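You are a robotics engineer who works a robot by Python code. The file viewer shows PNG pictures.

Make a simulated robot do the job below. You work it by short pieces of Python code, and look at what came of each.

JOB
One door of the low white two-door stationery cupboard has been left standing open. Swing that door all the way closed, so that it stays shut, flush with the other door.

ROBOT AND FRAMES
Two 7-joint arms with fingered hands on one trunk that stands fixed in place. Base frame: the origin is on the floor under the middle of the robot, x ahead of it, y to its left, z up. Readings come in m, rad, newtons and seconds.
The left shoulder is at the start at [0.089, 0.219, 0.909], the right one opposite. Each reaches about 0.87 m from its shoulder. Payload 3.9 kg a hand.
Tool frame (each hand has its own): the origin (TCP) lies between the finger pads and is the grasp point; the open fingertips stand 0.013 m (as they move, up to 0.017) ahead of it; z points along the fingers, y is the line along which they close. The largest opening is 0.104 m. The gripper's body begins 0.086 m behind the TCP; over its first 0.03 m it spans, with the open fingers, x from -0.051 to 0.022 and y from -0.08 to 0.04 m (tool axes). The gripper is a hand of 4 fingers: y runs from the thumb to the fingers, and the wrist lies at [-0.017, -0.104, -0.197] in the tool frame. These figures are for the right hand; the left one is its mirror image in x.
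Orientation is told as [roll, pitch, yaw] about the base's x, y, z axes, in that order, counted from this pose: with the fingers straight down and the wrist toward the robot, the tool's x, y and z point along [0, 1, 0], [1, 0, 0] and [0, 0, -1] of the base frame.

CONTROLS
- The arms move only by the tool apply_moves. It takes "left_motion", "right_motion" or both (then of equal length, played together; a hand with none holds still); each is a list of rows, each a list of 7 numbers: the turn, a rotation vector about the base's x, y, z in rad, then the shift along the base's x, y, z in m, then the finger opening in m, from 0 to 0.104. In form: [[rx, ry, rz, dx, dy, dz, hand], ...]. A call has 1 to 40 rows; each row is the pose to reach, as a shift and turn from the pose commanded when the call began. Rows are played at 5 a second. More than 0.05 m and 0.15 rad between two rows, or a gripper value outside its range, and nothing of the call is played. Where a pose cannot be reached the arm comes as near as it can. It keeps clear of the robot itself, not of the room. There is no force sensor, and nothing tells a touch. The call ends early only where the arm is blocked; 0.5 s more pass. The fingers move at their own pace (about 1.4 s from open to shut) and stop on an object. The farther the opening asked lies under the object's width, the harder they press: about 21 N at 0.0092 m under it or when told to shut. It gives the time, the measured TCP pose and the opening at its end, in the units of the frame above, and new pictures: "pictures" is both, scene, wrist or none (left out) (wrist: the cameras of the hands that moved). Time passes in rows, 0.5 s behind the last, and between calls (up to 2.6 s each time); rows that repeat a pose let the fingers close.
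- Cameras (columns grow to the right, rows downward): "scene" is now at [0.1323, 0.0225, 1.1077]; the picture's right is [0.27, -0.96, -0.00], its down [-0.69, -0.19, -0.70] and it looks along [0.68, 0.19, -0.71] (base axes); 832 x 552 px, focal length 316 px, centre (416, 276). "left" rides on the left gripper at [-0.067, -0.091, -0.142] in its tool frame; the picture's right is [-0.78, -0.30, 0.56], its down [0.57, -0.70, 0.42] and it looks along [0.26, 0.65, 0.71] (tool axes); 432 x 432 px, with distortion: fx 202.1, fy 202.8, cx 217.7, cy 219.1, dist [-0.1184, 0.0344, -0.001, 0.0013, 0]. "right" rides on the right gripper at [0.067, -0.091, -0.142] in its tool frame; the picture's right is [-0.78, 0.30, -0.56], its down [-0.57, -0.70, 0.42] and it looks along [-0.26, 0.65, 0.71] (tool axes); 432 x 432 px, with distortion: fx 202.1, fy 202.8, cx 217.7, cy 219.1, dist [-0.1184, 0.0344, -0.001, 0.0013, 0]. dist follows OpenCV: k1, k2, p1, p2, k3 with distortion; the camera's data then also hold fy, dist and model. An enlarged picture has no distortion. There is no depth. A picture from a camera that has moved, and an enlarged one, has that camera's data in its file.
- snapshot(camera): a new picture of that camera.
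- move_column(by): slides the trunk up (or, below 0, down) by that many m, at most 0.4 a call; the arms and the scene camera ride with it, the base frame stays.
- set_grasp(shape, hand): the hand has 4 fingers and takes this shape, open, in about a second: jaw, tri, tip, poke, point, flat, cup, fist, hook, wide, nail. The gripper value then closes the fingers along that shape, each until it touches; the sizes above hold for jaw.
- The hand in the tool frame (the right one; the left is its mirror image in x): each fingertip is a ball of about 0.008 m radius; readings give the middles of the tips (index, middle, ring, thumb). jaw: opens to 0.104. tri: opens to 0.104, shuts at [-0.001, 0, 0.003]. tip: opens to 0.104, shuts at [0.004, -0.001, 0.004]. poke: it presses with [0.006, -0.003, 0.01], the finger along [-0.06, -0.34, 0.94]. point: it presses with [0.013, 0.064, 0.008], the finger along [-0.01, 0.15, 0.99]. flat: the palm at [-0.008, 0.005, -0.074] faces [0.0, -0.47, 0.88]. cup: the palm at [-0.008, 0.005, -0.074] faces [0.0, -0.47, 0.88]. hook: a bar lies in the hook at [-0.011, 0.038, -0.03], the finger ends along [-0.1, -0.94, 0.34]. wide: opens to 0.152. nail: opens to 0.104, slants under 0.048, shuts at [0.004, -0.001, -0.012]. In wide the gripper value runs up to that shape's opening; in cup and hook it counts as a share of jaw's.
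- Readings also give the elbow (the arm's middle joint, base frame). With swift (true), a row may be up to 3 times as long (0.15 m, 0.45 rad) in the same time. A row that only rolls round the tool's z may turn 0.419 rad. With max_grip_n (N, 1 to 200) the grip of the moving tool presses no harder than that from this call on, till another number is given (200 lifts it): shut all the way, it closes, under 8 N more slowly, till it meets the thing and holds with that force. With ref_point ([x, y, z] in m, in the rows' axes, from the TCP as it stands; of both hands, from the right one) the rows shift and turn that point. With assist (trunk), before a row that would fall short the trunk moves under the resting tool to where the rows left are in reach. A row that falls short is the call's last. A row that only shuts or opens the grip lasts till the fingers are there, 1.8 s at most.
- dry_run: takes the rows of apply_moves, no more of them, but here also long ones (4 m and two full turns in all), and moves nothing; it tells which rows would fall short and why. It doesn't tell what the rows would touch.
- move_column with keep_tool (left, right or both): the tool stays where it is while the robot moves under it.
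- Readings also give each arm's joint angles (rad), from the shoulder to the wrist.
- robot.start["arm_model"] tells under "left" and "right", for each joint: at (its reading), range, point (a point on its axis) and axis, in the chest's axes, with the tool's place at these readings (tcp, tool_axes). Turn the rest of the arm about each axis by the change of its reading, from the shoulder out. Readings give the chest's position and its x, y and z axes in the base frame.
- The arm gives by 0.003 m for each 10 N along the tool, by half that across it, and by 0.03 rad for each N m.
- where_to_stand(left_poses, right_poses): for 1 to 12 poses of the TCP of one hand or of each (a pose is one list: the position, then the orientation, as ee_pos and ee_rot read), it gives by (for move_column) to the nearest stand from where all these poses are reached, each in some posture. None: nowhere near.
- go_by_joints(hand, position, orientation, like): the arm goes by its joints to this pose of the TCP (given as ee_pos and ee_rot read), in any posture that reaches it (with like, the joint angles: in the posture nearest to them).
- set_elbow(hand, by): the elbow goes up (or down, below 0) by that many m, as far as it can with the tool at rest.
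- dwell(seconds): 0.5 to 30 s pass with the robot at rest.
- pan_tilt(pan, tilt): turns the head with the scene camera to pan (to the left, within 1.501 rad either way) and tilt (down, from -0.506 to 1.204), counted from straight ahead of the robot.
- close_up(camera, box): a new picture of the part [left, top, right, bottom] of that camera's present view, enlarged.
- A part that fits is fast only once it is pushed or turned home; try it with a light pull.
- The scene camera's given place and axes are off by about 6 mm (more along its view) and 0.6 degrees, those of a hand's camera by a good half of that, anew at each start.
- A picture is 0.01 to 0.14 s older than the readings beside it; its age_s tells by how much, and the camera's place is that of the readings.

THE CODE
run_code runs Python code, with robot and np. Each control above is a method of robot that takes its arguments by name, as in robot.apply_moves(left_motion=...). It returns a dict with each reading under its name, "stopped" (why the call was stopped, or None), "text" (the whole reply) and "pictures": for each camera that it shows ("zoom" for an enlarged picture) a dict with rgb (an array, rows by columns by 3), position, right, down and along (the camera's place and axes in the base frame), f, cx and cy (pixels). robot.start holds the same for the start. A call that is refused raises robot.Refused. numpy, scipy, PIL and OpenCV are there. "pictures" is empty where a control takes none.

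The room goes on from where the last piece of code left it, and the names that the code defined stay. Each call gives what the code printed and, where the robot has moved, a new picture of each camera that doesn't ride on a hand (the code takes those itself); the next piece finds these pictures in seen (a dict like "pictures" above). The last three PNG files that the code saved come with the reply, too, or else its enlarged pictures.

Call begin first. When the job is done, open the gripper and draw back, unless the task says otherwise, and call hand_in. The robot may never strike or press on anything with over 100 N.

Request:
begin()

```text
The code runs in /workdir/runs/start0.
t: 0.0
left_ee_pos: [0.6114, 0.1185, 0.8519]
left_ee_rot: [-0.001, -0.001, 0.001]
left_finger_gap: 0.1036
left_shape: jaw
left_fingertips: [[-0.0124, 0.0592, 0.003], [0.0112, 0.0603, 0.0046], [0.0353, 0.061, -0.0002], [-0.0003, -0.0596, 0.0008]]
left_joint angles: [1.157, 0.902, -0.689, 1.939, 0.965, -1.702, 1.035]
left_elbow: [0.328, 0.3865, 0.878]
right_ee_pos: [0.5281, -0.298, 0.7469]
right_ee_rot: [0.001, 0.0, 0.0]
right_finger_gap: 0.1035
right_shape: jaw
right_fingertips: [[0.0119, 0.0591, 0.0032], [-0.0111, 0.0596, 0.0041], [-0.0353, 0.0591, 0.0002], [0.0008, -0.0592, 0.0016]]
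right_joint angles: [0.298, 1.532, -0.223, 2.306, 1.098, -1.208, 0.909]
right_elbow: [0.1348, -0.5083, 0.8947]
trunk travel left (down, up): [-0.35, 0.59]
chest position: [0.0007, 0.0003, 0.8973]
chest axes: [[1.0, -0.0002, -0.0002], [0.0002, 1.0, 0.0001], [0.0002, -0.0001, 1.0]]
head pan, tilt: [0.269, 0.791]
at 0 s; pictures: scene
```

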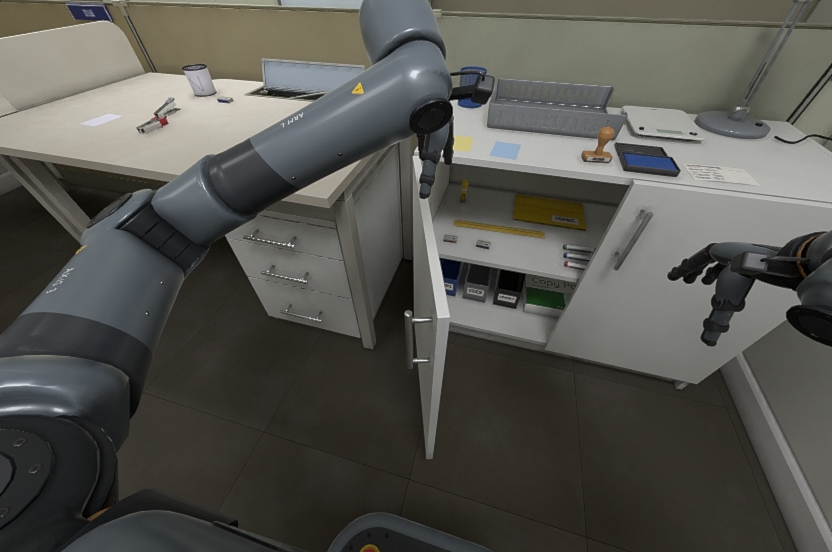

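```python
import numpy as np
from PIL import Image
s=robot.start
print(s.keys())
p=s['pictures']['scene']
print({k:v for k,v in p.items() if k!='rgb'})
Image.fromarray(p['rgb']).resize((1664,1104),Image.LANCZOS).save('s0.png')
l=robot.snapshot(camera='left'); r=robot.snapshot(camera='right')
for n,x in (('left',l),('right',r)):
    q=x['pictures'][n]
    print({k:v for k,v in q.items() if k!='rgb'})
    Image.fromarray(q['rgb']).resize((864,864),Image.LANCZOS).save(n+'0.png')
print(s['arm_model'])
```

```text
dict_keys(['stopped', 'text', 't', 'left_ee_pos', 'left_ee_rot', 'left_finger_gap', 'left_shape', 'left_fingertips', 'left_joint angles', 'left_elbow', 'right_ee_pos', 'right_ee_rot', 'right_finger_gap', 'right_shape', 'right_fingertips', 'right_joint angles', 'right_elbow', 'trunk travel left (down, up)', 'chest position', 'chest axes', 'head pan, tilt', 'pictures', 'arm_model'])
{'position': array([0.1323, 0.0225, 1.1077]), 'right': array([ 2.661e-01, -9.639e-01, -1.000e-04]), 'down': array([-0.6852, -0.1891, -0.7034]), 'along': array([ 0.678 ,  0.1873, -0.7108]), 'f': 316.2, 'cx': 416.0, 'cy': 276.0, 'age_s': 0.029}
{'position': array([0.5201, 0.0502, 0.994 ]), 'right': array([-0.2972, -0.7747, -0.5581]), 'down': array([-0.7004,  0.5742, -0.424 ]), 'along': array([ 0.6489,  0.2649, -0.7133]), 'f': 202.1, 'cx': 217.7, 'cy': 219.1, 'fy': 202.8, 'dist': array([-0.1184,  0.0344, -0.001 ,  0.0013,  0.    ]), 'model': 'radial', 'age_s': 0.034}
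{'position': array([ 0.4368, -0.2287,  0.8898]), 'right': array([ 0.2976, -0.7753,  0.557 ]), 'down': array([-0.701 , -0.5736, -0.4238]), 'along': array([ 0.6481, -0.2643, -0.7142]), 'f': 202.1, 'cx': 217.7, 'cy': 219.1, 'fy': 202.8, 'dist': array([-0.1184,  0.0344, -0.001 ,  0.0013,  0.    ]), 'model': 'radial', 'age_s': 0.052}
{'left': {'at': [1.15663, 0.90164, -0.69028, 1.93958, 0.96517, -1.70222, 1.03533], 'range': [[-1.15192, 2.96706], [-0.40143, 2.56563], [-2.56563, 2.56563], [0.03491, 2.51327], [-2.86234, 2.86234], [-2.00713, 2.00713], [-3.00197, 3.00197]], 'point': [[0.0699, 0.1536, 0.0001], [0.0887, 0.2195, 0.0118], [0.1541, 0.2749, -0.0012], [0.326, 0.3843, -0.0201], [0.3893, 0.3019, 0.0244], [0.5069, 0.1357, 0.1511], [0.54, 0.1357, 0.1072]], 'axis': [[0.0, -0.9554, -0.2955], [0.4024, -0.2705, 0.8746], [-0.7547, -0.6387, 0.1497], [0.1434, -0.3832, -0.9124], [-0.325, 0.8526, -0.4092], [-0.6869, -0.5102, -0.5175], [-0.6018, 0.0002, 0.7986]], 'slides': [False, False, False, False, False, False, False], 'tcp': [0.6113, 0.1189, -0.0454], 'tool_axes': [[0.0002, 1.0, -0.0001], [1.0, -0.0002, 0.0], [0.0, -0.0001, -1.0]]}, 'right': {'at': [0.29775, 1.53327, -0.22288, 2.30558, 1.09851, -1.20724, 0.90932], 'range': [[-1.15192, 2.96706], [-0.40143, 2.56563], [-2.56563, 2.56563], [0.03491, 2.51327], [-2.86234, 2.86234], [-2.00713, 2.00713], [-3.00197, 3.00197]], 'point': [[0.0699, -0.1535, 0.0001], [0.0759, -0.2227, 0.001], [0.0843, -0.309, -0.0011], [0.1336, -0.5076, -0.004], [0.2289, -0.4472, 0.0034], [0.4234, -0.3139, 0.0468], [0.4565, -0.3139, 0.0029]], 'axis': [[0.0, -0.9553, 0.2956], [-0.956, -0.0867, -0.2804], [0.0972, -0.995, -0.0236], [-0.0588, -0.0294, 0.9978], [0.672, 0.738, 0.0614], [0.6306, -0.6138, 0.475], [0.6018, 0.0003, -0.7987]], 'slides': [False, False, False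, False, False, False, False], 'tcp': [0.5279, -0.2971, -0.1497], 'tool_axes': [[-0.0007, 1.0, -0.0002], [1.0, 0.0007, -0.0001], [-0.0001, -0.0002, -1.0]]}}
at 0 s; pictures: s0.png, left0.png, right0.png
```

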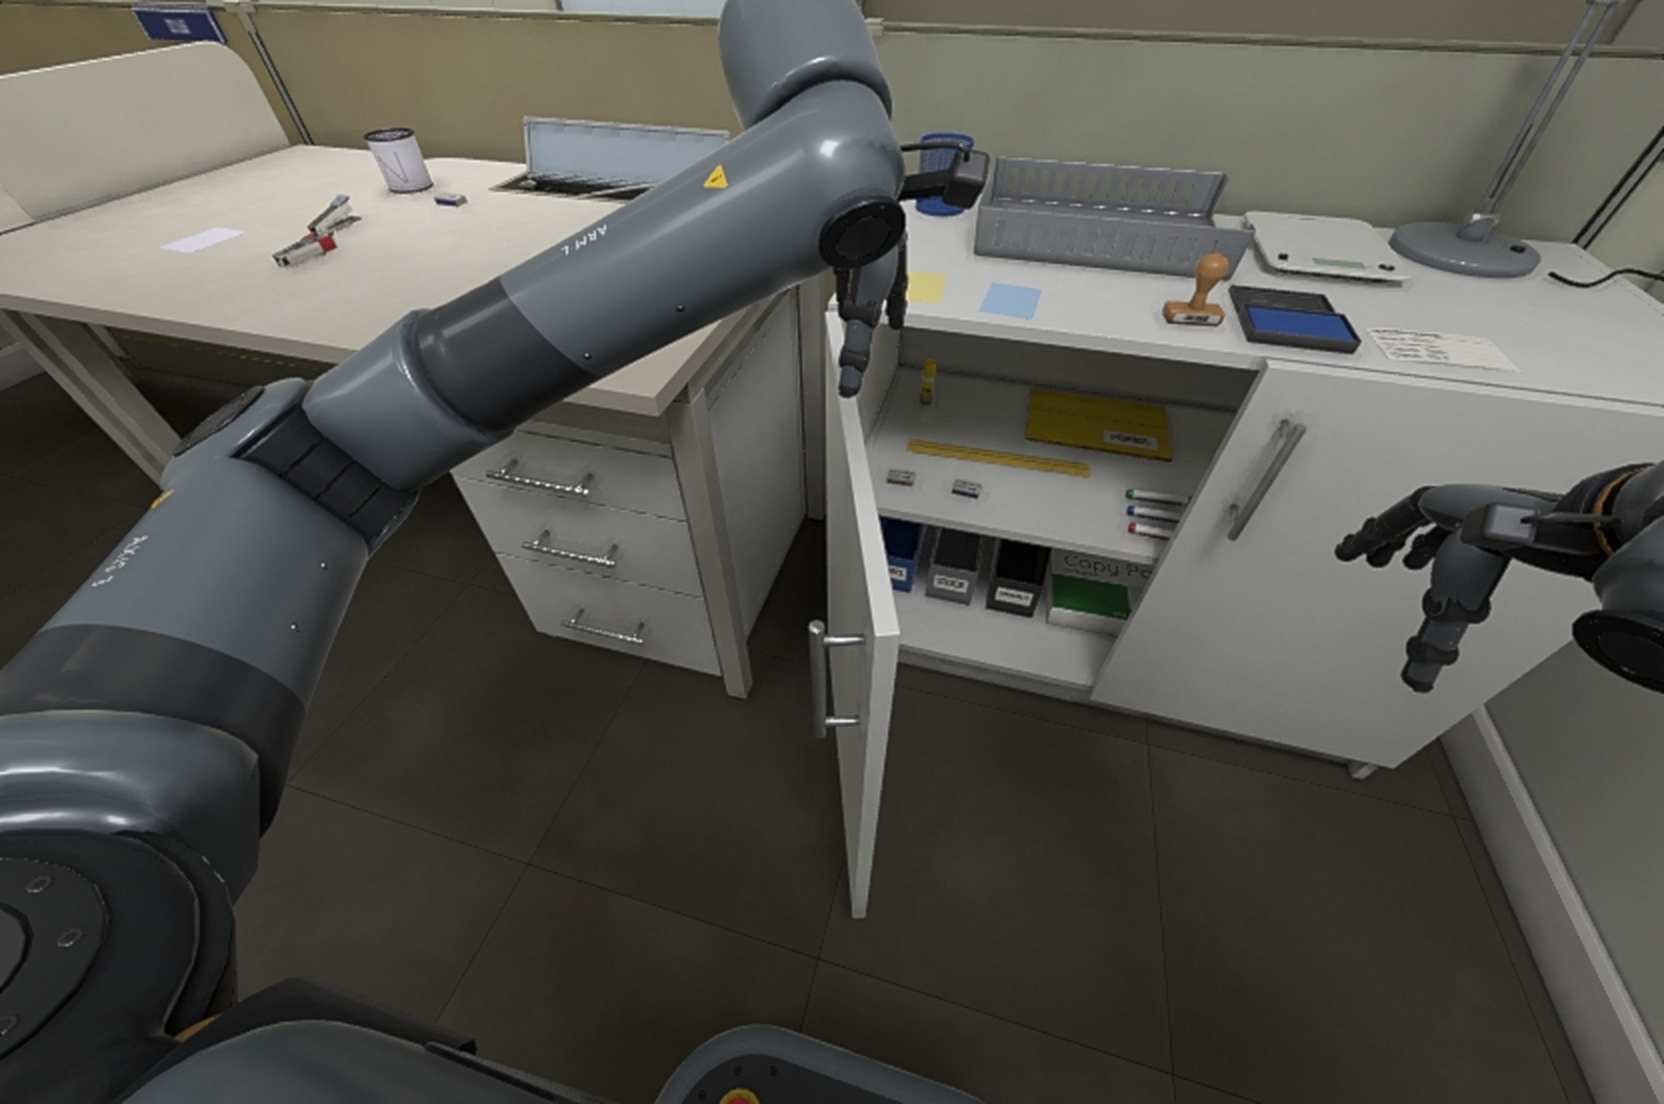

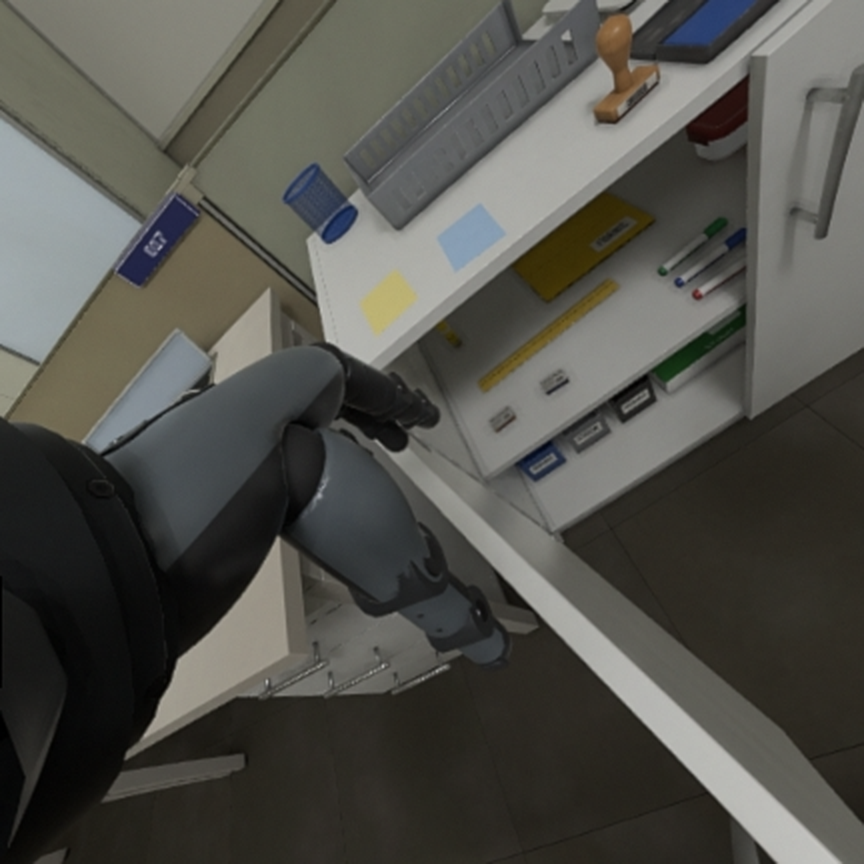

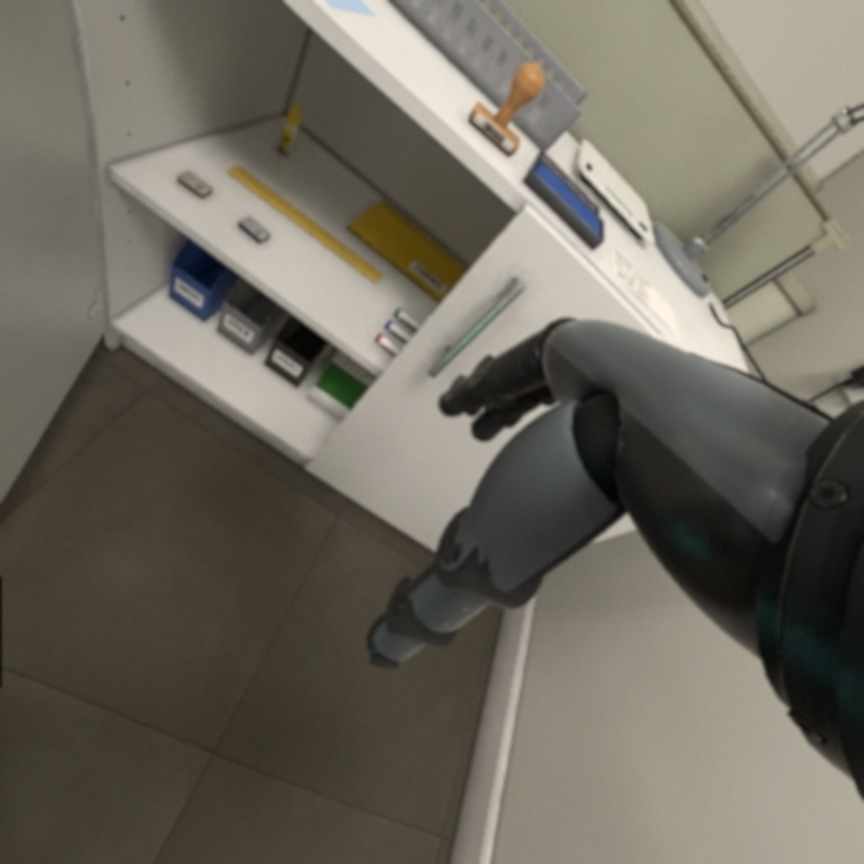

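```python
import cv2
def ray(p,u,v):
    if 'dist' in p and p.get('dist') is not None:
        K=np.array([[p['f'],0,p['cx']],[0,p['fy'],p['cy']],[0,0,1]])
        x,y=cv2.undistortPointsIter(np.array([[[u,v]]],float),K,np.array(p['dist']),None,None,(3,100,1e-9))[0,0]
    else:
        x=(u-p['cx'])/p['f']; y=(v-p['cy'])/p['f']
    d=p['along']+x*p['right']+y*p['down']
    return np.array(p['position']),d/np.linalg.norm(d)
def tri(*obs):
    A=np.zeros((3,3));b=np.zeros(3);R=[ray(*o) for o in obs]
    for o,d in R:
        M=np.eye(3)-np.outer(d,d);A+=M;b+=M@o
    X=np.linalg.solve(A,b)
    return X.round(4),[round(float(np.linalg.norm(np.cross(X-o,d))),4) for o,d in R]
def onz(p,u,v,z):
    o,d=ray(p,u,v); return (o+d*(z-o[2])/d[2]).round(4)
def proj(p,X):
    X=np.array(X)-p['position']; x=X@p['right']/(X@p['along']); y=X@p['down']/(X@p['along'])
    if p.get('dist') is not None:
        k1,k2,p1,p2,k3=p['dist'];r2=x*x+y*y;f=1+k1*r2+k2*r2*r2
        return np.array([p['cx']+p['f']*(x*f+2*p1*x*y+p2*(r2+2*x*x)),p['cy']+p['fy']*(y*f+p1*(r2+2*y*y)+2*p2*x*y)])
    return np.array([p['cx']+p['f']*x,p['cy']+p['f']*y])
S0=p;L0=l['pictures']['left'];R0=r['pictures']['right']
print('R door top left',tri((S0,1267/2,362/2),(L0,764/2,57/2),(R0,527/2,207/2)))
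print('R door bot left',tri((S0,1090/2,699/2),(L0,752/2,418/2),(R0,308/2,466/2)))
print('handle top',tri((S0,1300/2,427/2),(L0,860/2,68/2),(R0,519/2,283/2)))
print('handle bot',tri((S0,1233/2,538/2),(L0,820/2,236/2),(R0,433/2,374/2)))
print('stamp top',tri((S0,1213/2,266/2),(L0,615/2,35/2),(R0,528/2,78/2)))
for z in (0.7,0.72,0.74):
    print(z,'open door tip top',onz(S0,876/2,634/2,z),onz(S0,899/2,634/2,z),'hinge',onz(S0,826/2,314/2,z),onz(S0,838/2,314/2,z))
for z in (0.04,0.06,0.08):
    print(z,onz(S0,853/2,917/2,z),onz(S0,866/2,917/2,z),onz(S0,1393/2,767/2,z))
z=robot.close_up(camera='scene',box=[360,130,520,370]); Image.fromarray(z['pictures']['zoom']['rgb']).save('z1.png')
print({k:v for k,v in z['pictures']['zoom'].items() if k!='rgb'},z['pictures']['zoom']['rgb'].shape)
```

```text
R door top left (array([ 0.8621, -0.2658,  0.7626]), [0.0033, 0.0062, 0.0041])
R door bot left (array([ 0.8701, -0.2747,  0.0827]), [0.0043, 0.0054, 0.0079])
handle top (array([ 0.821 , -0.3084,  0.7184]), [0.0019, 0.0031, 0.0028])
handle bot (array([ 0.8252, -0.3141,  0.5499]), [0.0011, 0.0045, 0.0052])
stamp top (array([ 0.9358, -0.1932,  0.829 ]), [0.0036, 0.0049, 0.0015])
0.7 open door tip top [0.4412 0.0712 0.7   ] [0.4461 0.0533 0.7   ] hinge [0.9853 0.2671 0.7   ] [0.99   0.2504 0.7   ]
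0.72 open door tip top [0.4261 0.0688 0.72  ] [0.4307 0.0518 0.72  ] hinge [0.9435 0.2551 0.72  ] [0.9479 0.2392 0.72  ]
0.74 open door tip top [0.4109 0.0664 0.74  ] [0.4153 0.0503 0.74  ] hinge [0.9017 0.2431 0.74  ] [0.9058 0.228  0.74  ]
0.04 [0.4109 0.0666 0.04  ] [0.4161 0.0477 0.04  ] [ 0.8978 -0.8002  0.04  ]
0.06 [0.4056 0.0658 0.06  ] [0.4108 0.0472 0.06  ] [ 0.8834 -0.7848  0.06  ]
0.08 [0.4004 0.065  0.08  ] [0.4055 0.0467 0.08  ] [ 0.8691 -0.7694  0.08  ]
{'position': array([0.1323, 0.0225, 1.1077]), 'right': array([ 2.661e-01, -9.639e-01, -1.000e-04]), 'down': array([-0.6852, -0.1891, -0.7034]), 'along': array([ 0.678 ,  0.1873, -0.7108]), 'f': 727.2, 'cx': 360.8, 'cy': 335.8, 'age_s': 0.029} (552, 832, 3)
at 0 s; pictures: z1.png
```

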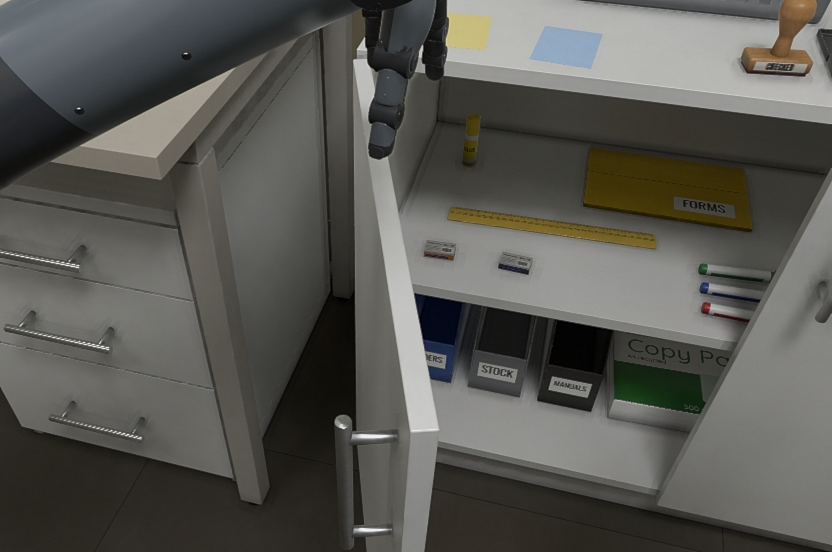

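```python
from scipy.spatial.transform import Rotation as Rot, Slerp
print('desk corner',onz(S0,657/2,400/2,0.74), tri((S0,657/2,400/2),(L0,305/2,652/2)))
H=np.array([0.865,0.228])
def arc(th,r,off=0.0,z=0.70):
    t=np.radians(th); d=np.array([-np.sin(t),-np.cos(t)]); n=np.array([np.cos(t),-np.sin(t)])
    q=H+r*d-off*n
    return np.array([q[0],q[1],z])
for r_ in (0.25,0.3,0.35):
  for pit in (-35,-50,-60):
    poses=[list(arc(th,r_,0.012))+[0,np.radians(pit),np.radians(yw)] for th,yw in ((78,-55),(50,-42),(25,-30),(-2,-18))]
    try:
        w=robot.where_to_stand(left_poses=[[float(a) for a in q] for q in poses]); print(r_,pit,w['text'])
    except Exception as e: print(r_,pit,e)
for pit in (-35,-50,-60):
    poses=[list(arc(th,0.38,0.012))+[0,np.radians(pit),np.radians(yw)] for th,yw in ((35,0),(20,0),(-2,0))]
    w=robot.where_to_stand(right_poses=[[float(a) for a in q] for q in poses]); print('R',pit,w['text'])
```

```text
desk corner [0.6543 0.3615 0.74  ] (array([0.6483, 0.3522, 0.7358]), [0.0099, 0.0099])
0.25 -35 by: None
0.25 -50 by: -0.1
0.25 -60 by: -0.1
0.3 -35 by: None
0.3 -50 by: -0.2
0.3 -60 by: -0.2
0.35 -35 by: None
0.35 -50 by: None
0.35 -60 by: None
R -35 by: 0.0
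R -50 by: -0.1
R -60 by: -0.1
at 0 s; pictures: scene
```

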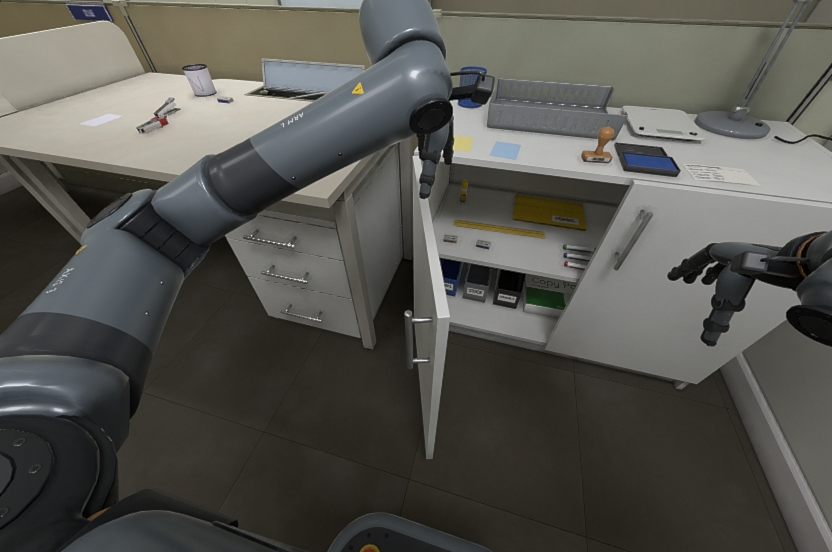

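```python
a=robot.pan_tilt(pan=1.1,tilt=0.8); Image.fromarray(a['pictures']['scene']['rgb']).save('pl.png')
a=robot.pan_tilt(pan=-0.9,tilt=0.8); Image.fromarray(a['pictures']['scene']['rgb']).save('pr.png')
a=robot.pan_tilt(pan=0.05,tilt=0.72)
def RR(rpy): return Rot.from_euler('xyz',np.radians(rpy))
cmd={h:[np.array(a[h+'_ee_pos']),Rot.from_euler('xyz',a[h+'_ee_rot']),0.104] for h in ('left','right')}
def rows_to(h,wps,step=0.03,astep=0.1,grip=None):
    p0,R0_,g=cmd[h]; g=g if grip is None else grip
    rows=[];pp,Rp=p0,R0_
    for P,rpy in wps:
        P=np.array(P,float);Rn=RR(rpy)
        dv=(Rn*Rp.inv()).as_rotvec()
        n=max(1,int(np.ceil(max(np.linalg.norm(P-pp)/step,np.linalg.norm(dv)/astep)-1e-6)))
        for i in range(1,n+1):
            Ri=Rot.from_rotvec(dv*i/n)*Rp; Pi=pp+(P-pp)*i/n
            rows.append([float(x) for x in list((Ri*R0_.inv()).as_rotvec())+list(Pi-p0)+[g]])
        pp,Rp=P,Rn
    return rows,[pp,Rp,g]
def show(o,h):
    print(h,'stopped',o['stopped'],'pos',o[h+'_ee_pos'],'rot',np.degrees(o[h+'_ee_rot']).round(1),'gap',o[h+'_finger_gap'],'err',(np.array(o[h+'_ee_pos'])-cmd[h][0]).round(4))
    print('  elbow',o[h+'_elbow'],'q',o[h+'_joint angles'],'chest',o['chest position'])
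def go(h,wps,pictures='none',**k):
    rows,end=rows_to(h,wps,**k)
    o=robot.apply_moves(**{h+'_motion':rows},pictures=pictures)
    cmd[h]=end
    show(o,h)
    if o['stopped']: print(o['text'])
    return o
def dry(h,wps,**k):
    rows,end=rows_to(h,wps,**k)
    print(len(rows),robot.dry_run(**{h+'_motion':rows})['text'])
pre=arc(71,0.35,0.08)
print(pre)
wps=[([0.56,0.17,0.87],[0,-10,-15]),([pre[0],pre[1],0.86],[0,-35,-45]),(pre,[0,-35,-45])]
wps2=[(arc(th,0.35,0.02),[0,-35,yw]) for th,yw in ((70,-45),(60,-42),(50,-38),(40,-34),(30,-30),(20,-26))]
dry('left',wps+wps2,step=0.045,astep=0.14)
```

```text
[0.50802305 0.18969263 0.7       ]
24 every row is in reach
left fingertips at the last pose, as now bent (base frame): [[0.766, -0.127, 0.731], [0.778, -0.107, 0.731], [0.786, -0.084, 0.734], [0.683, -0.073, 0.665]]
at 6 s; pictures: scene, pl.png, pr.png
```

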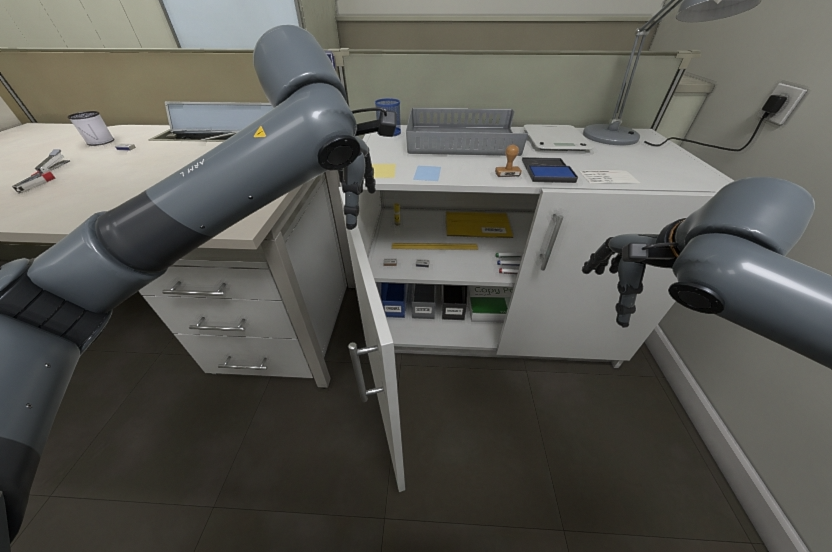

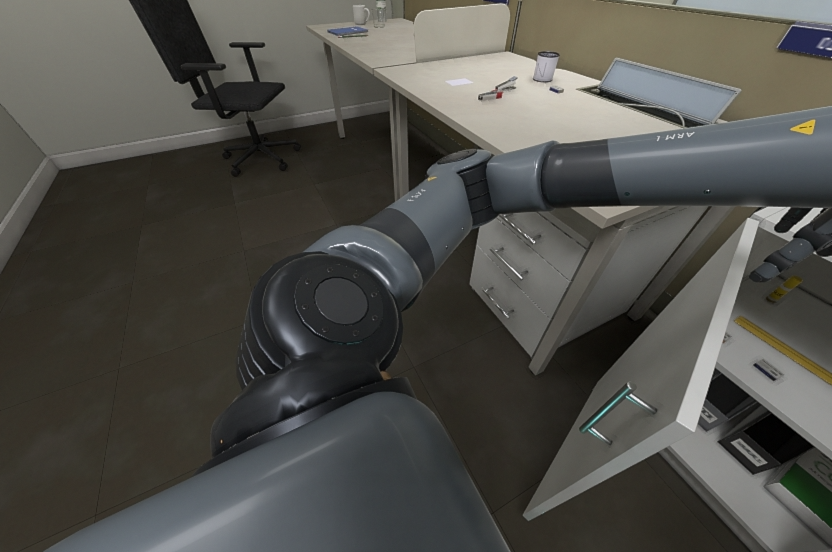

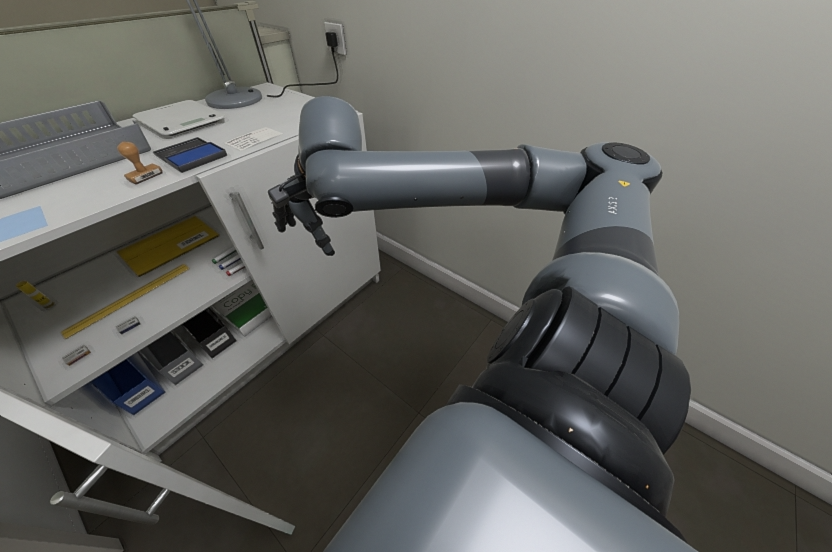

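```python
S1=a['pictures']['scene']
o=go('right',[([0.53,-0.36,0.76],[0,0,0])],grip=0.0)
o=go('left',[(cmd['left'][0]+[0,0,0.02],[0,0,0])],grip=0.0)
o=go('left',wps[:2],pictures='both')
print(o['left_fingertips'])
Image.fromarray(o['pictures']['left']['rgb']).resize((864,864),Image.LANCZOS).save('left1.png')
L1=o['pictures']['left']
```

```text
right stopped None pos [0.5294, -0.36, 0.7603] rot [0.1 0.  0.1] gap 0.0772 err [-0.0006  0.      0.0003]
  elbow [0.1035, -0.5124, 0.9064] q [0.038, 1.595, 0.065, 2.201, 1.241, -1.129, 0.724] chest [0.0008, 0.0003, 0.8973]
left stopped None pos [0.6114, 0.1179, 0.8715] rot [-0.1 -0.1  0.1] gap 0.0843 err [ 0.     -0.0007 -0.0004]
  elbow [0.3299, 0.38, 0.8889] q [1.196, 0.895, -0.674, 1.918, 0.991, -1.731, 1.023] chest [0.0007, 0.0003, 0.8973]
left stopped None pos [0.5105, 0.1892, 0.8596] rot [  0.5 -35.1 -45.1] gap 0.0008 err [ 0.0025 -0.0005 -0.0004]
  elbow [0.1242, 0.4725, 0.7564] q [0.11, 1.014, 0.267, 2.423, 1.426, -0.965, 0.009] chest [0.0008, 0.0002, 0.8973]
[[-0.0066, 0.0064, 0.0053], [0.0111, 0.0078, 0.0029], [0.03, 0.0081, -0.0009], [0.0004, -0.013, 0.0026]]
at 10 s; pictures: scene, left1.png
```

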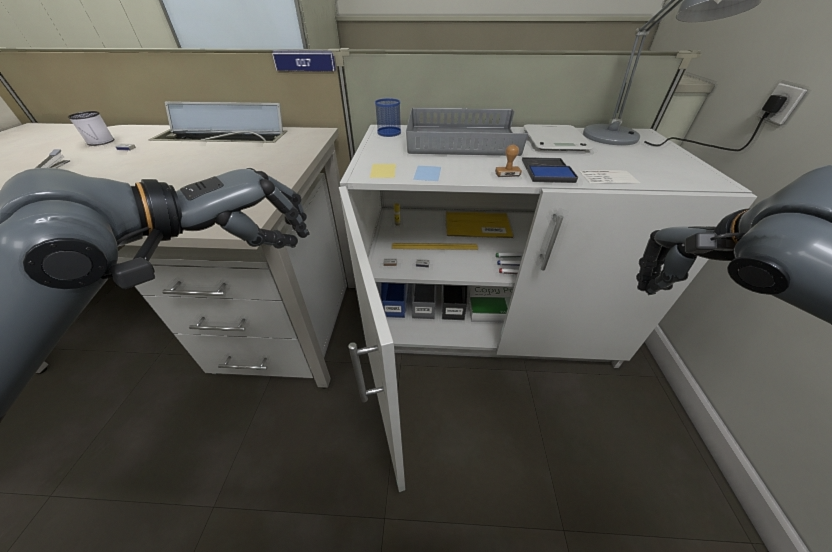

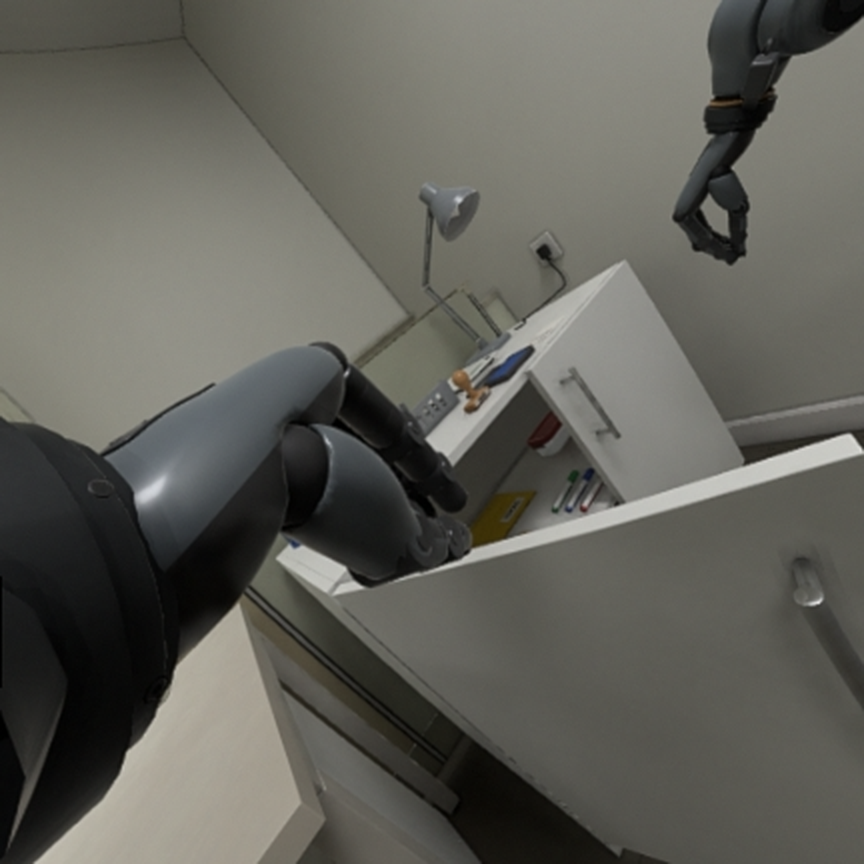

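```python
S2=o['pictures']['scene']
z=robot.close_up(camera='scene',box=[320,170,420,230]); Z1=z['pictures']['zoom']; Image.fromarray(Z1['rgb']).save('z1.png')
z=robot.close_up(camera='scene',box=[330,320,430,400]); Z2=z['pictures']['zoom']; Image.fromarray(Z2['rgb']).save('z2.png')
print('tip outer',tri((S0,876/2,634/2),(L1,863/2,452/2)))
print('tip inner',tri((S0,899/2,634/2),(L1,851/2,434/2)))
print('hinge outer',tri((S2,339,188),(L1,334/2,595/2)))
print('R door top left',tri((S2,543,192),(L1,531/2,372/2),(L0,764/2,57/2),(R0,527/2,207/2)))
print('R door top right',tri((S2,756,196),(L1,626/2,261/2)))
print('handle top',tri((S0,816/2,626/2),(L1,808/2,597/2)))
```

```text
tip outer (array([0.3964, 0.0629, 0.7638]), [0.003, 0.003])
tip inner (array([0.4013, 0.0479, 0.763 ]), [0.003, 0.003])
hinge outer (array([0.8307, 0.2212, 0.7706]), [0.004, 0.004])
R door top left (array([ 0.8606, -0.267 ,  0.7596]), [0.002, 0.0055, 0.0038, 0.0064])
R door top right (array([ 0.8639, -0.7663,  0.7574]), [0.0046, 0.0046])
handle top (array([0.4224, 0.1136, 0.7238]), [0.0033, 0.0033])
at 10 s; pictures: z1.png, z2.png
```

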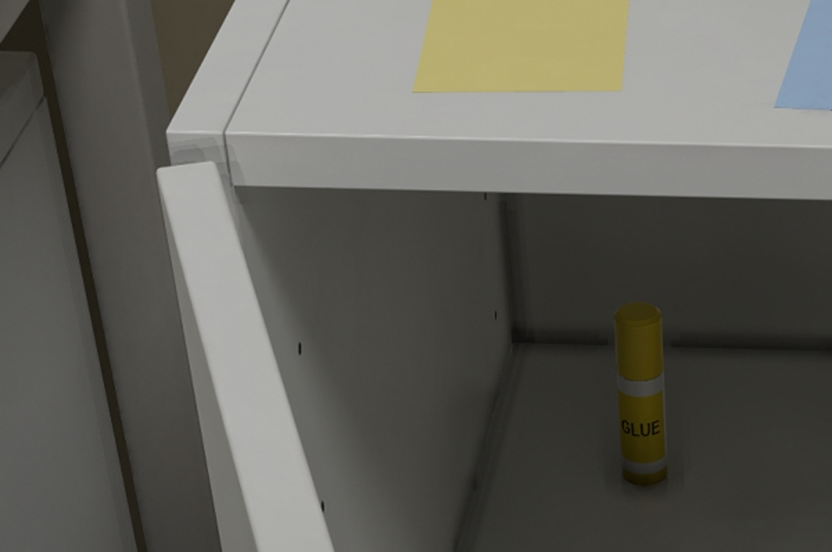

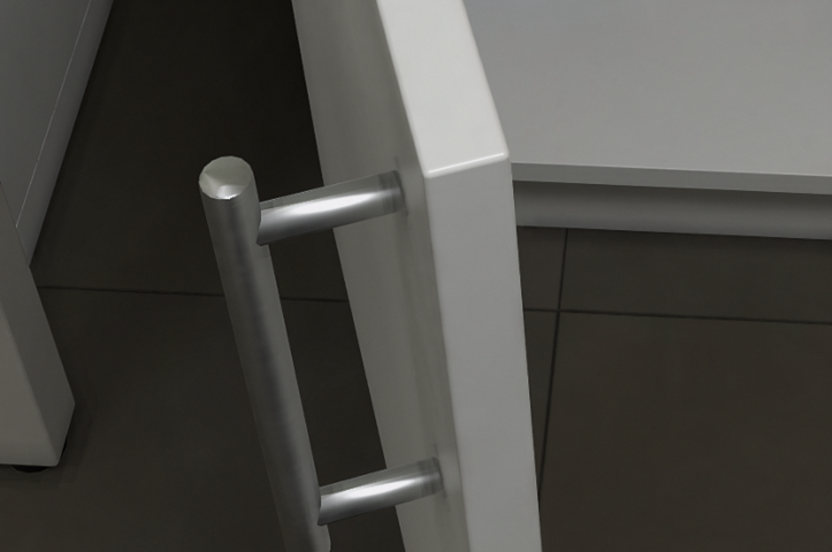

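```python
o=go('left',[(pre,[0,-35,-45])],step=0.025)
o=go('left',[(arc(71,0.35,0.04),[0,-35,-45])],step=0.015)
o=go('left',[(arc(th,0.35,0.02),[0,-35,yw]) for th,yw in ((70,-45),(65,-44),(60,-42),(55,-40))],step=0.008,pictures='both')
Image.fromarray(o['pictures']['left']['rgb']).resize((864,864),Image.LANCZOS).save('left1.png')
```

```text
left stopped None pos [0.507, 0.189, 0.7015] rot [  0.2 -35.1 -45. ] gap 0.0003 err [-0.001  -0.0007  0.0015]
  elbow [0.0527, 0.4429, 0.7074] q [-0.171, 0.852, 0.051, 2.375, 1.279, -0.738, -0.326] chest [0.0006, 0.0003, 0.8973]
left stopped None pos [0.522, 0.1516, 0.6997] rot [  0.3 -34.9 -44.9] gap 0.0003 err [ 0.001  -0.0003 -0.0003]
  elbow [0.0831, 0.4332, 0.6937] q [-0.061, 0.805, -0.101, 2.363, 1.08, -0.738, -0.19] chest [0.0009, 0.0002, 0.8973]
left stopped None pos [0.5656, 0.0433, 0.6985] rot [  0.2 -34.7 -40. ] gap 0.0003 err [-0.0012 -0.0003 -0.0015]
  elbow [0.1554, 0.345, 0.6461] q [0.192, 0.487, -0.433, 2.215, 0.494, -0.843, 0.106] chest [0.0007, 0.0002, 0.8973]
at 17 s; pictures: scene, left1.png
```

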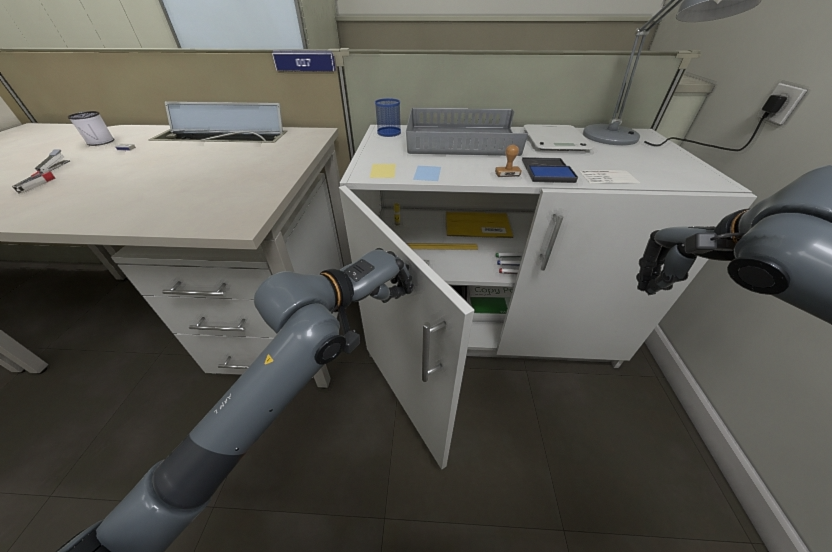

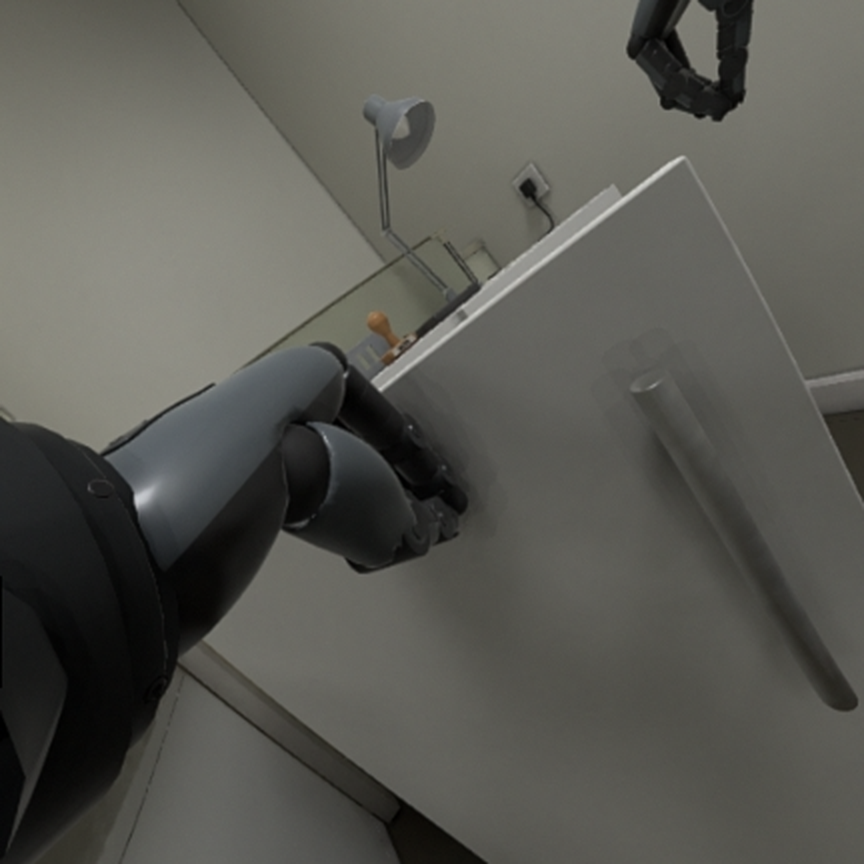

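```python
S=o['pictures']['scene']; print(onz(S,465,314,0.762))
w=[(arc(th,0.35,0.02),[0,-35,yw]) for th,yw in ((50,-38),(45,-36),(40,-34),(35,-32),(30,-30),(25,-28),(18,-25))]
dry('left',w,step=0.011)
o=go('left',w,step=0.011,pictures='both')
Image.fromarray(o['pictures']['left']['rgb']).resize((864,864),Image.LANCZOS).save('left1.png')
```

```text
[ 0.4566 -0.0524  0.762 ]
22 every row is in reach
left fingertips at the last pose, as now bent (base frame): [[0.74, -0.107, 0.699], [0.746, -0.09, 0.698], [0.754, -0.073, 0.703], [0.737, -0.097, 0.696]]
left stopped None pos [0.7375, -0.0999, 0.699] rot [  0. -35. -25.] gap 0.0003 err [-0.0003 -0.0012 -0.001 ]
  elbow [0.3122, 0.2206, 0.7217] q [0.831, 0.18, -0.752, 1.309, -0.044, -0.677, 0.785] chest [0.0015, -0.0004, 0.8985]
at 22 s; pictures: scene, left1.png
```

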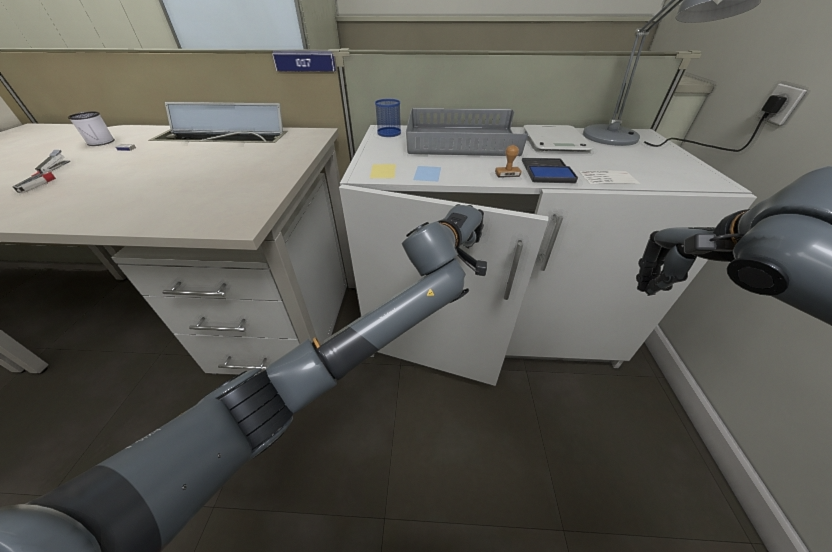

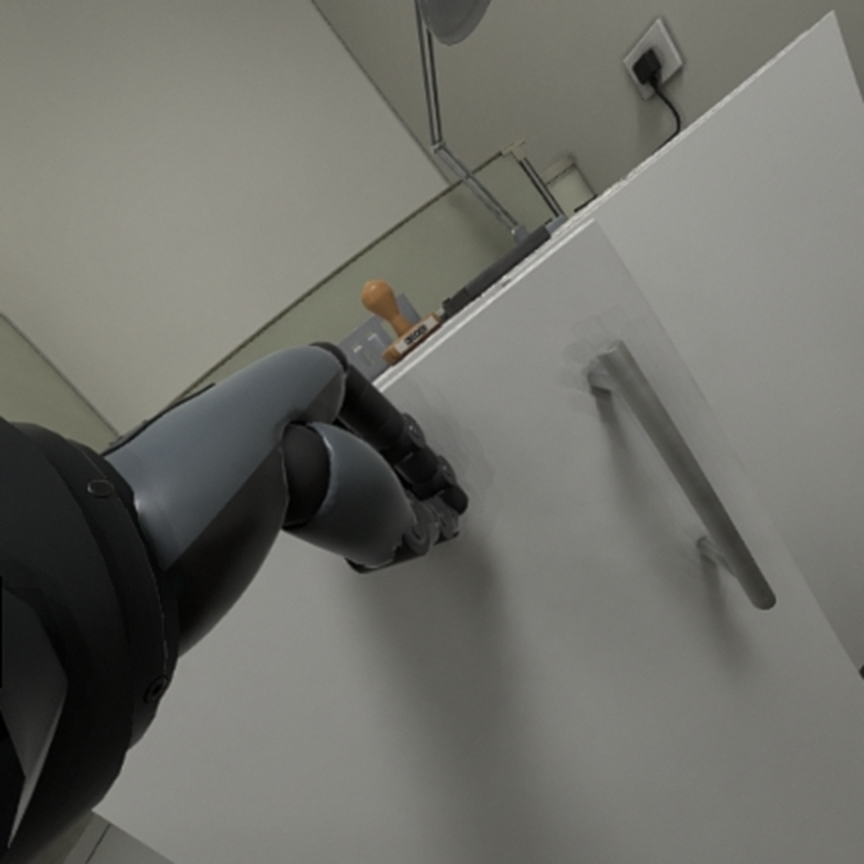

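```python
o=go('left',[([0.66,-0.06,0.71],[0,-35,-25]),([0.58,0.12,0.80],[0,-25,-25]),([0.60,0.22,0.88],[0,-10,-25])],step=0.03)
preR=arc(17,0.35,0.08); print(preR)
wR=[([0.56,-0.28,0.74],[0,-25,5]),([0.61,-0.11,0.70],[0,-42,5]),(preR,[0,-42,5])]
dry('right',wR+[(arc(10,0.35,0.02),[0,-42,5]),(arc(0,0.35,0.0),[0,-42,5])])
o=go('right',wR,pictures='both')
S=o['pictures']['scene']; print(onz(S,547,217,0.762))
Image.fromarray(o['pictures']['right']['rgb']).resize((864,864),Image.LANCZOS).save('right1.png')
q=robot.snapshot(camera='left')['pictures']['left']; Image.fromarray(q['rgb']).resize((864,864),Image.LANCZOS).save('left1.png')
```

```text
left stopped None pos [0.6001, 0.2202, 0.8786] rot [  0.  -10.  -24.9] gap 0.0003 err [ 0.0001  0.0002 -0.0014]
  elbow [0.2596, 0.4356, 0.819] q [0.766, 0.995, -0.157, 2.026, 1.145, -1.513, 0.361] chest [0.0005, -0.0005, 0.8989]
[ 0.68616552 -0.08331693  0.7       ]
22 every row is in reach
right fingertips at the last pose, as now bent (base frame): [[0.87, -0.114, 0.7], [0.869, -0.132, 0.7], [0.871, -0.151, 0.702], [0.863, -0.122, 0.696]]
right stopped None pos [0.6877, -0.0832, 0.7009] rot [ -0.4 -41.7   5.2] gap 0.0004 err [0.0015 0.0001 0.0009]
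  elbow [0.2401, -0.3521, 0.6923] q [0.517, 0.579, -0.747, 1.777, -0.401, -0.88, 1.201] chest [-0.0006, 0.0006, 0.8962]
[ 0.7421 -0.2452  0.762 ]
at 29 s; pictures: scene, right1.png, left1.png
```

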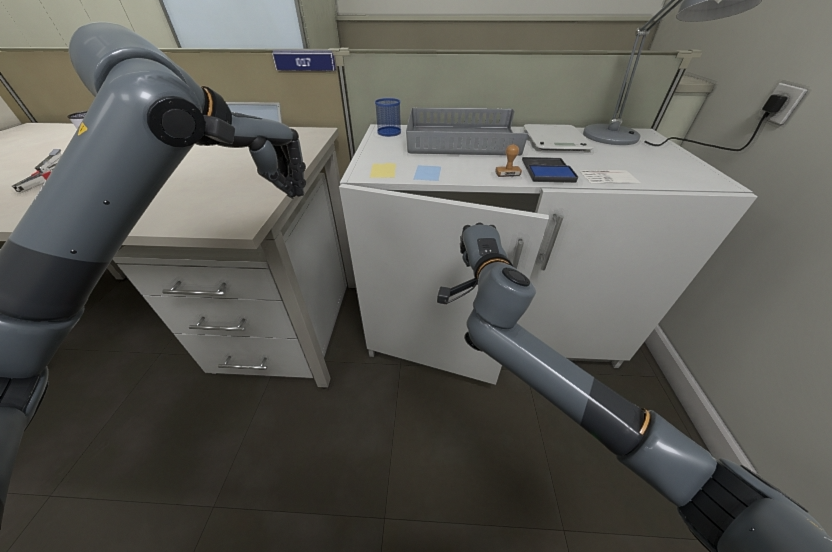

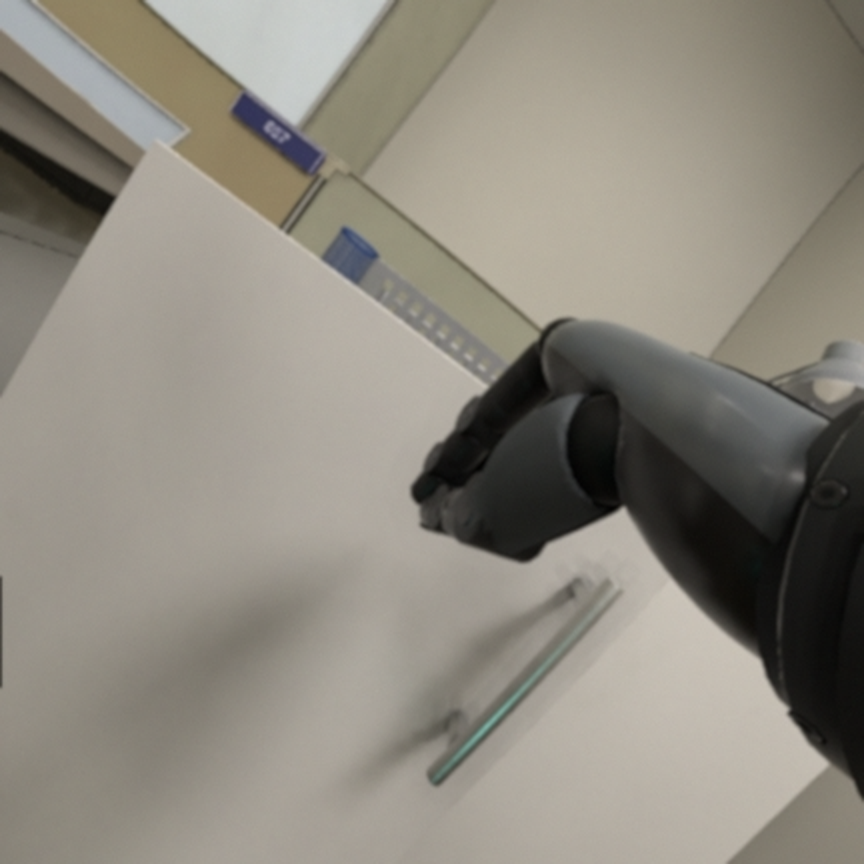

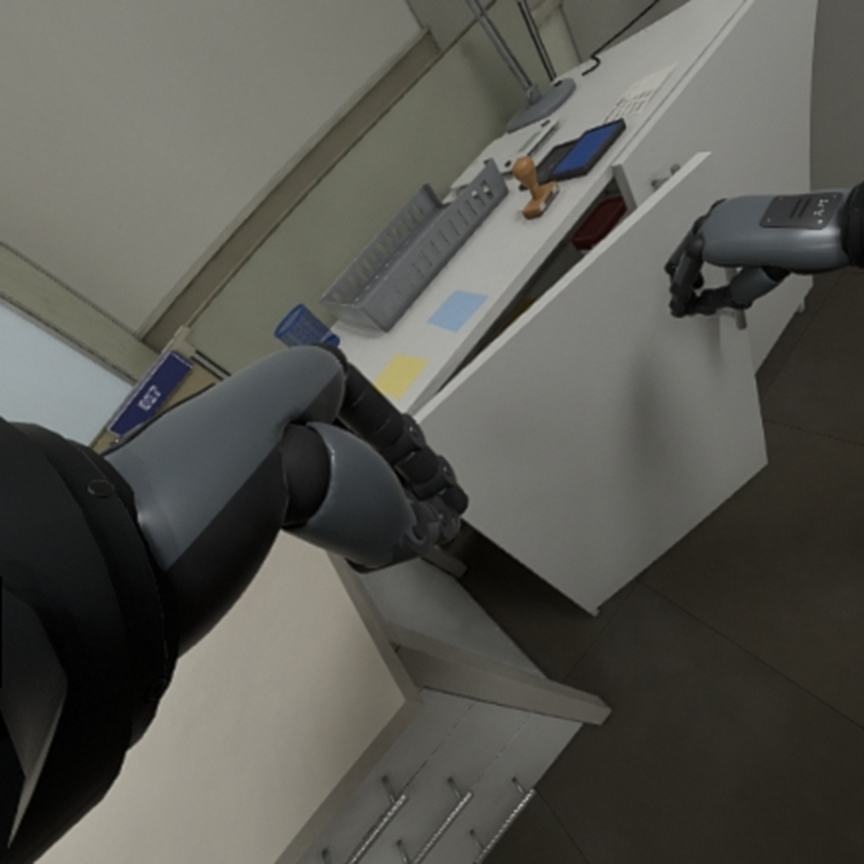

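```python
o=go('right',[(arc(16,0.35,0.04),[0,-42,5])],step=0.015)
o=go('right',[(arc(10,0.35,0.02),[0,-42,5]),([0.822,-0.120,0.70],[0,-42,5])],step=0.006)
def look(tag=''):
    z=robot.close_up(camera='scene',box=[480,165,600,245])['pictures']['zoom']; Image.fromarray(z['rgb']).save('zs.png')
    q=robot.close_up(camera='left',box=[260,50,380,170])['pictures']['zoom']; Image.fromarray(q['rgb']).save('zl.png')
    return z,q
zs,zl=look()
print(o['right_fingertips'])
```

```text
right stopped None pos [0.7326, -0.0963, 0.7019] rot [ -0.4 -41.8   5.2] gap 0.0004 err [0.0025 0.0011 0.0019]
  elbow [0.2611, -0.3404, 0.7049] q [0.602, 0.567, -0.733, 1.618, -0.356, -0.782, 1.208] chest [-0.0005, 0.0006, 0.8967]
right stopped None pos [0.8218, -0.1187, 0.7001] rot [ -0.4 -41.8   5.2] gap 0.0004 err [-0.0002  0.0013  0.0001]
  elbow [0.3083, -0.3066, 0.7353] q [0.805, 0.48, -0.717, 1.192, -0.309, -0.552, 1.218] chest [-0.0005, 0.0006, 0.8958]
[[0.0069, 0.004, 0.0039], [-0.0107, 0.0014, 0.0023], [-0.0298, 0.0035, 0.0005], [-0.0014, -0.0037, 0.0018]]
at 34 s; pictures: scene, zs.png, zl.png
```

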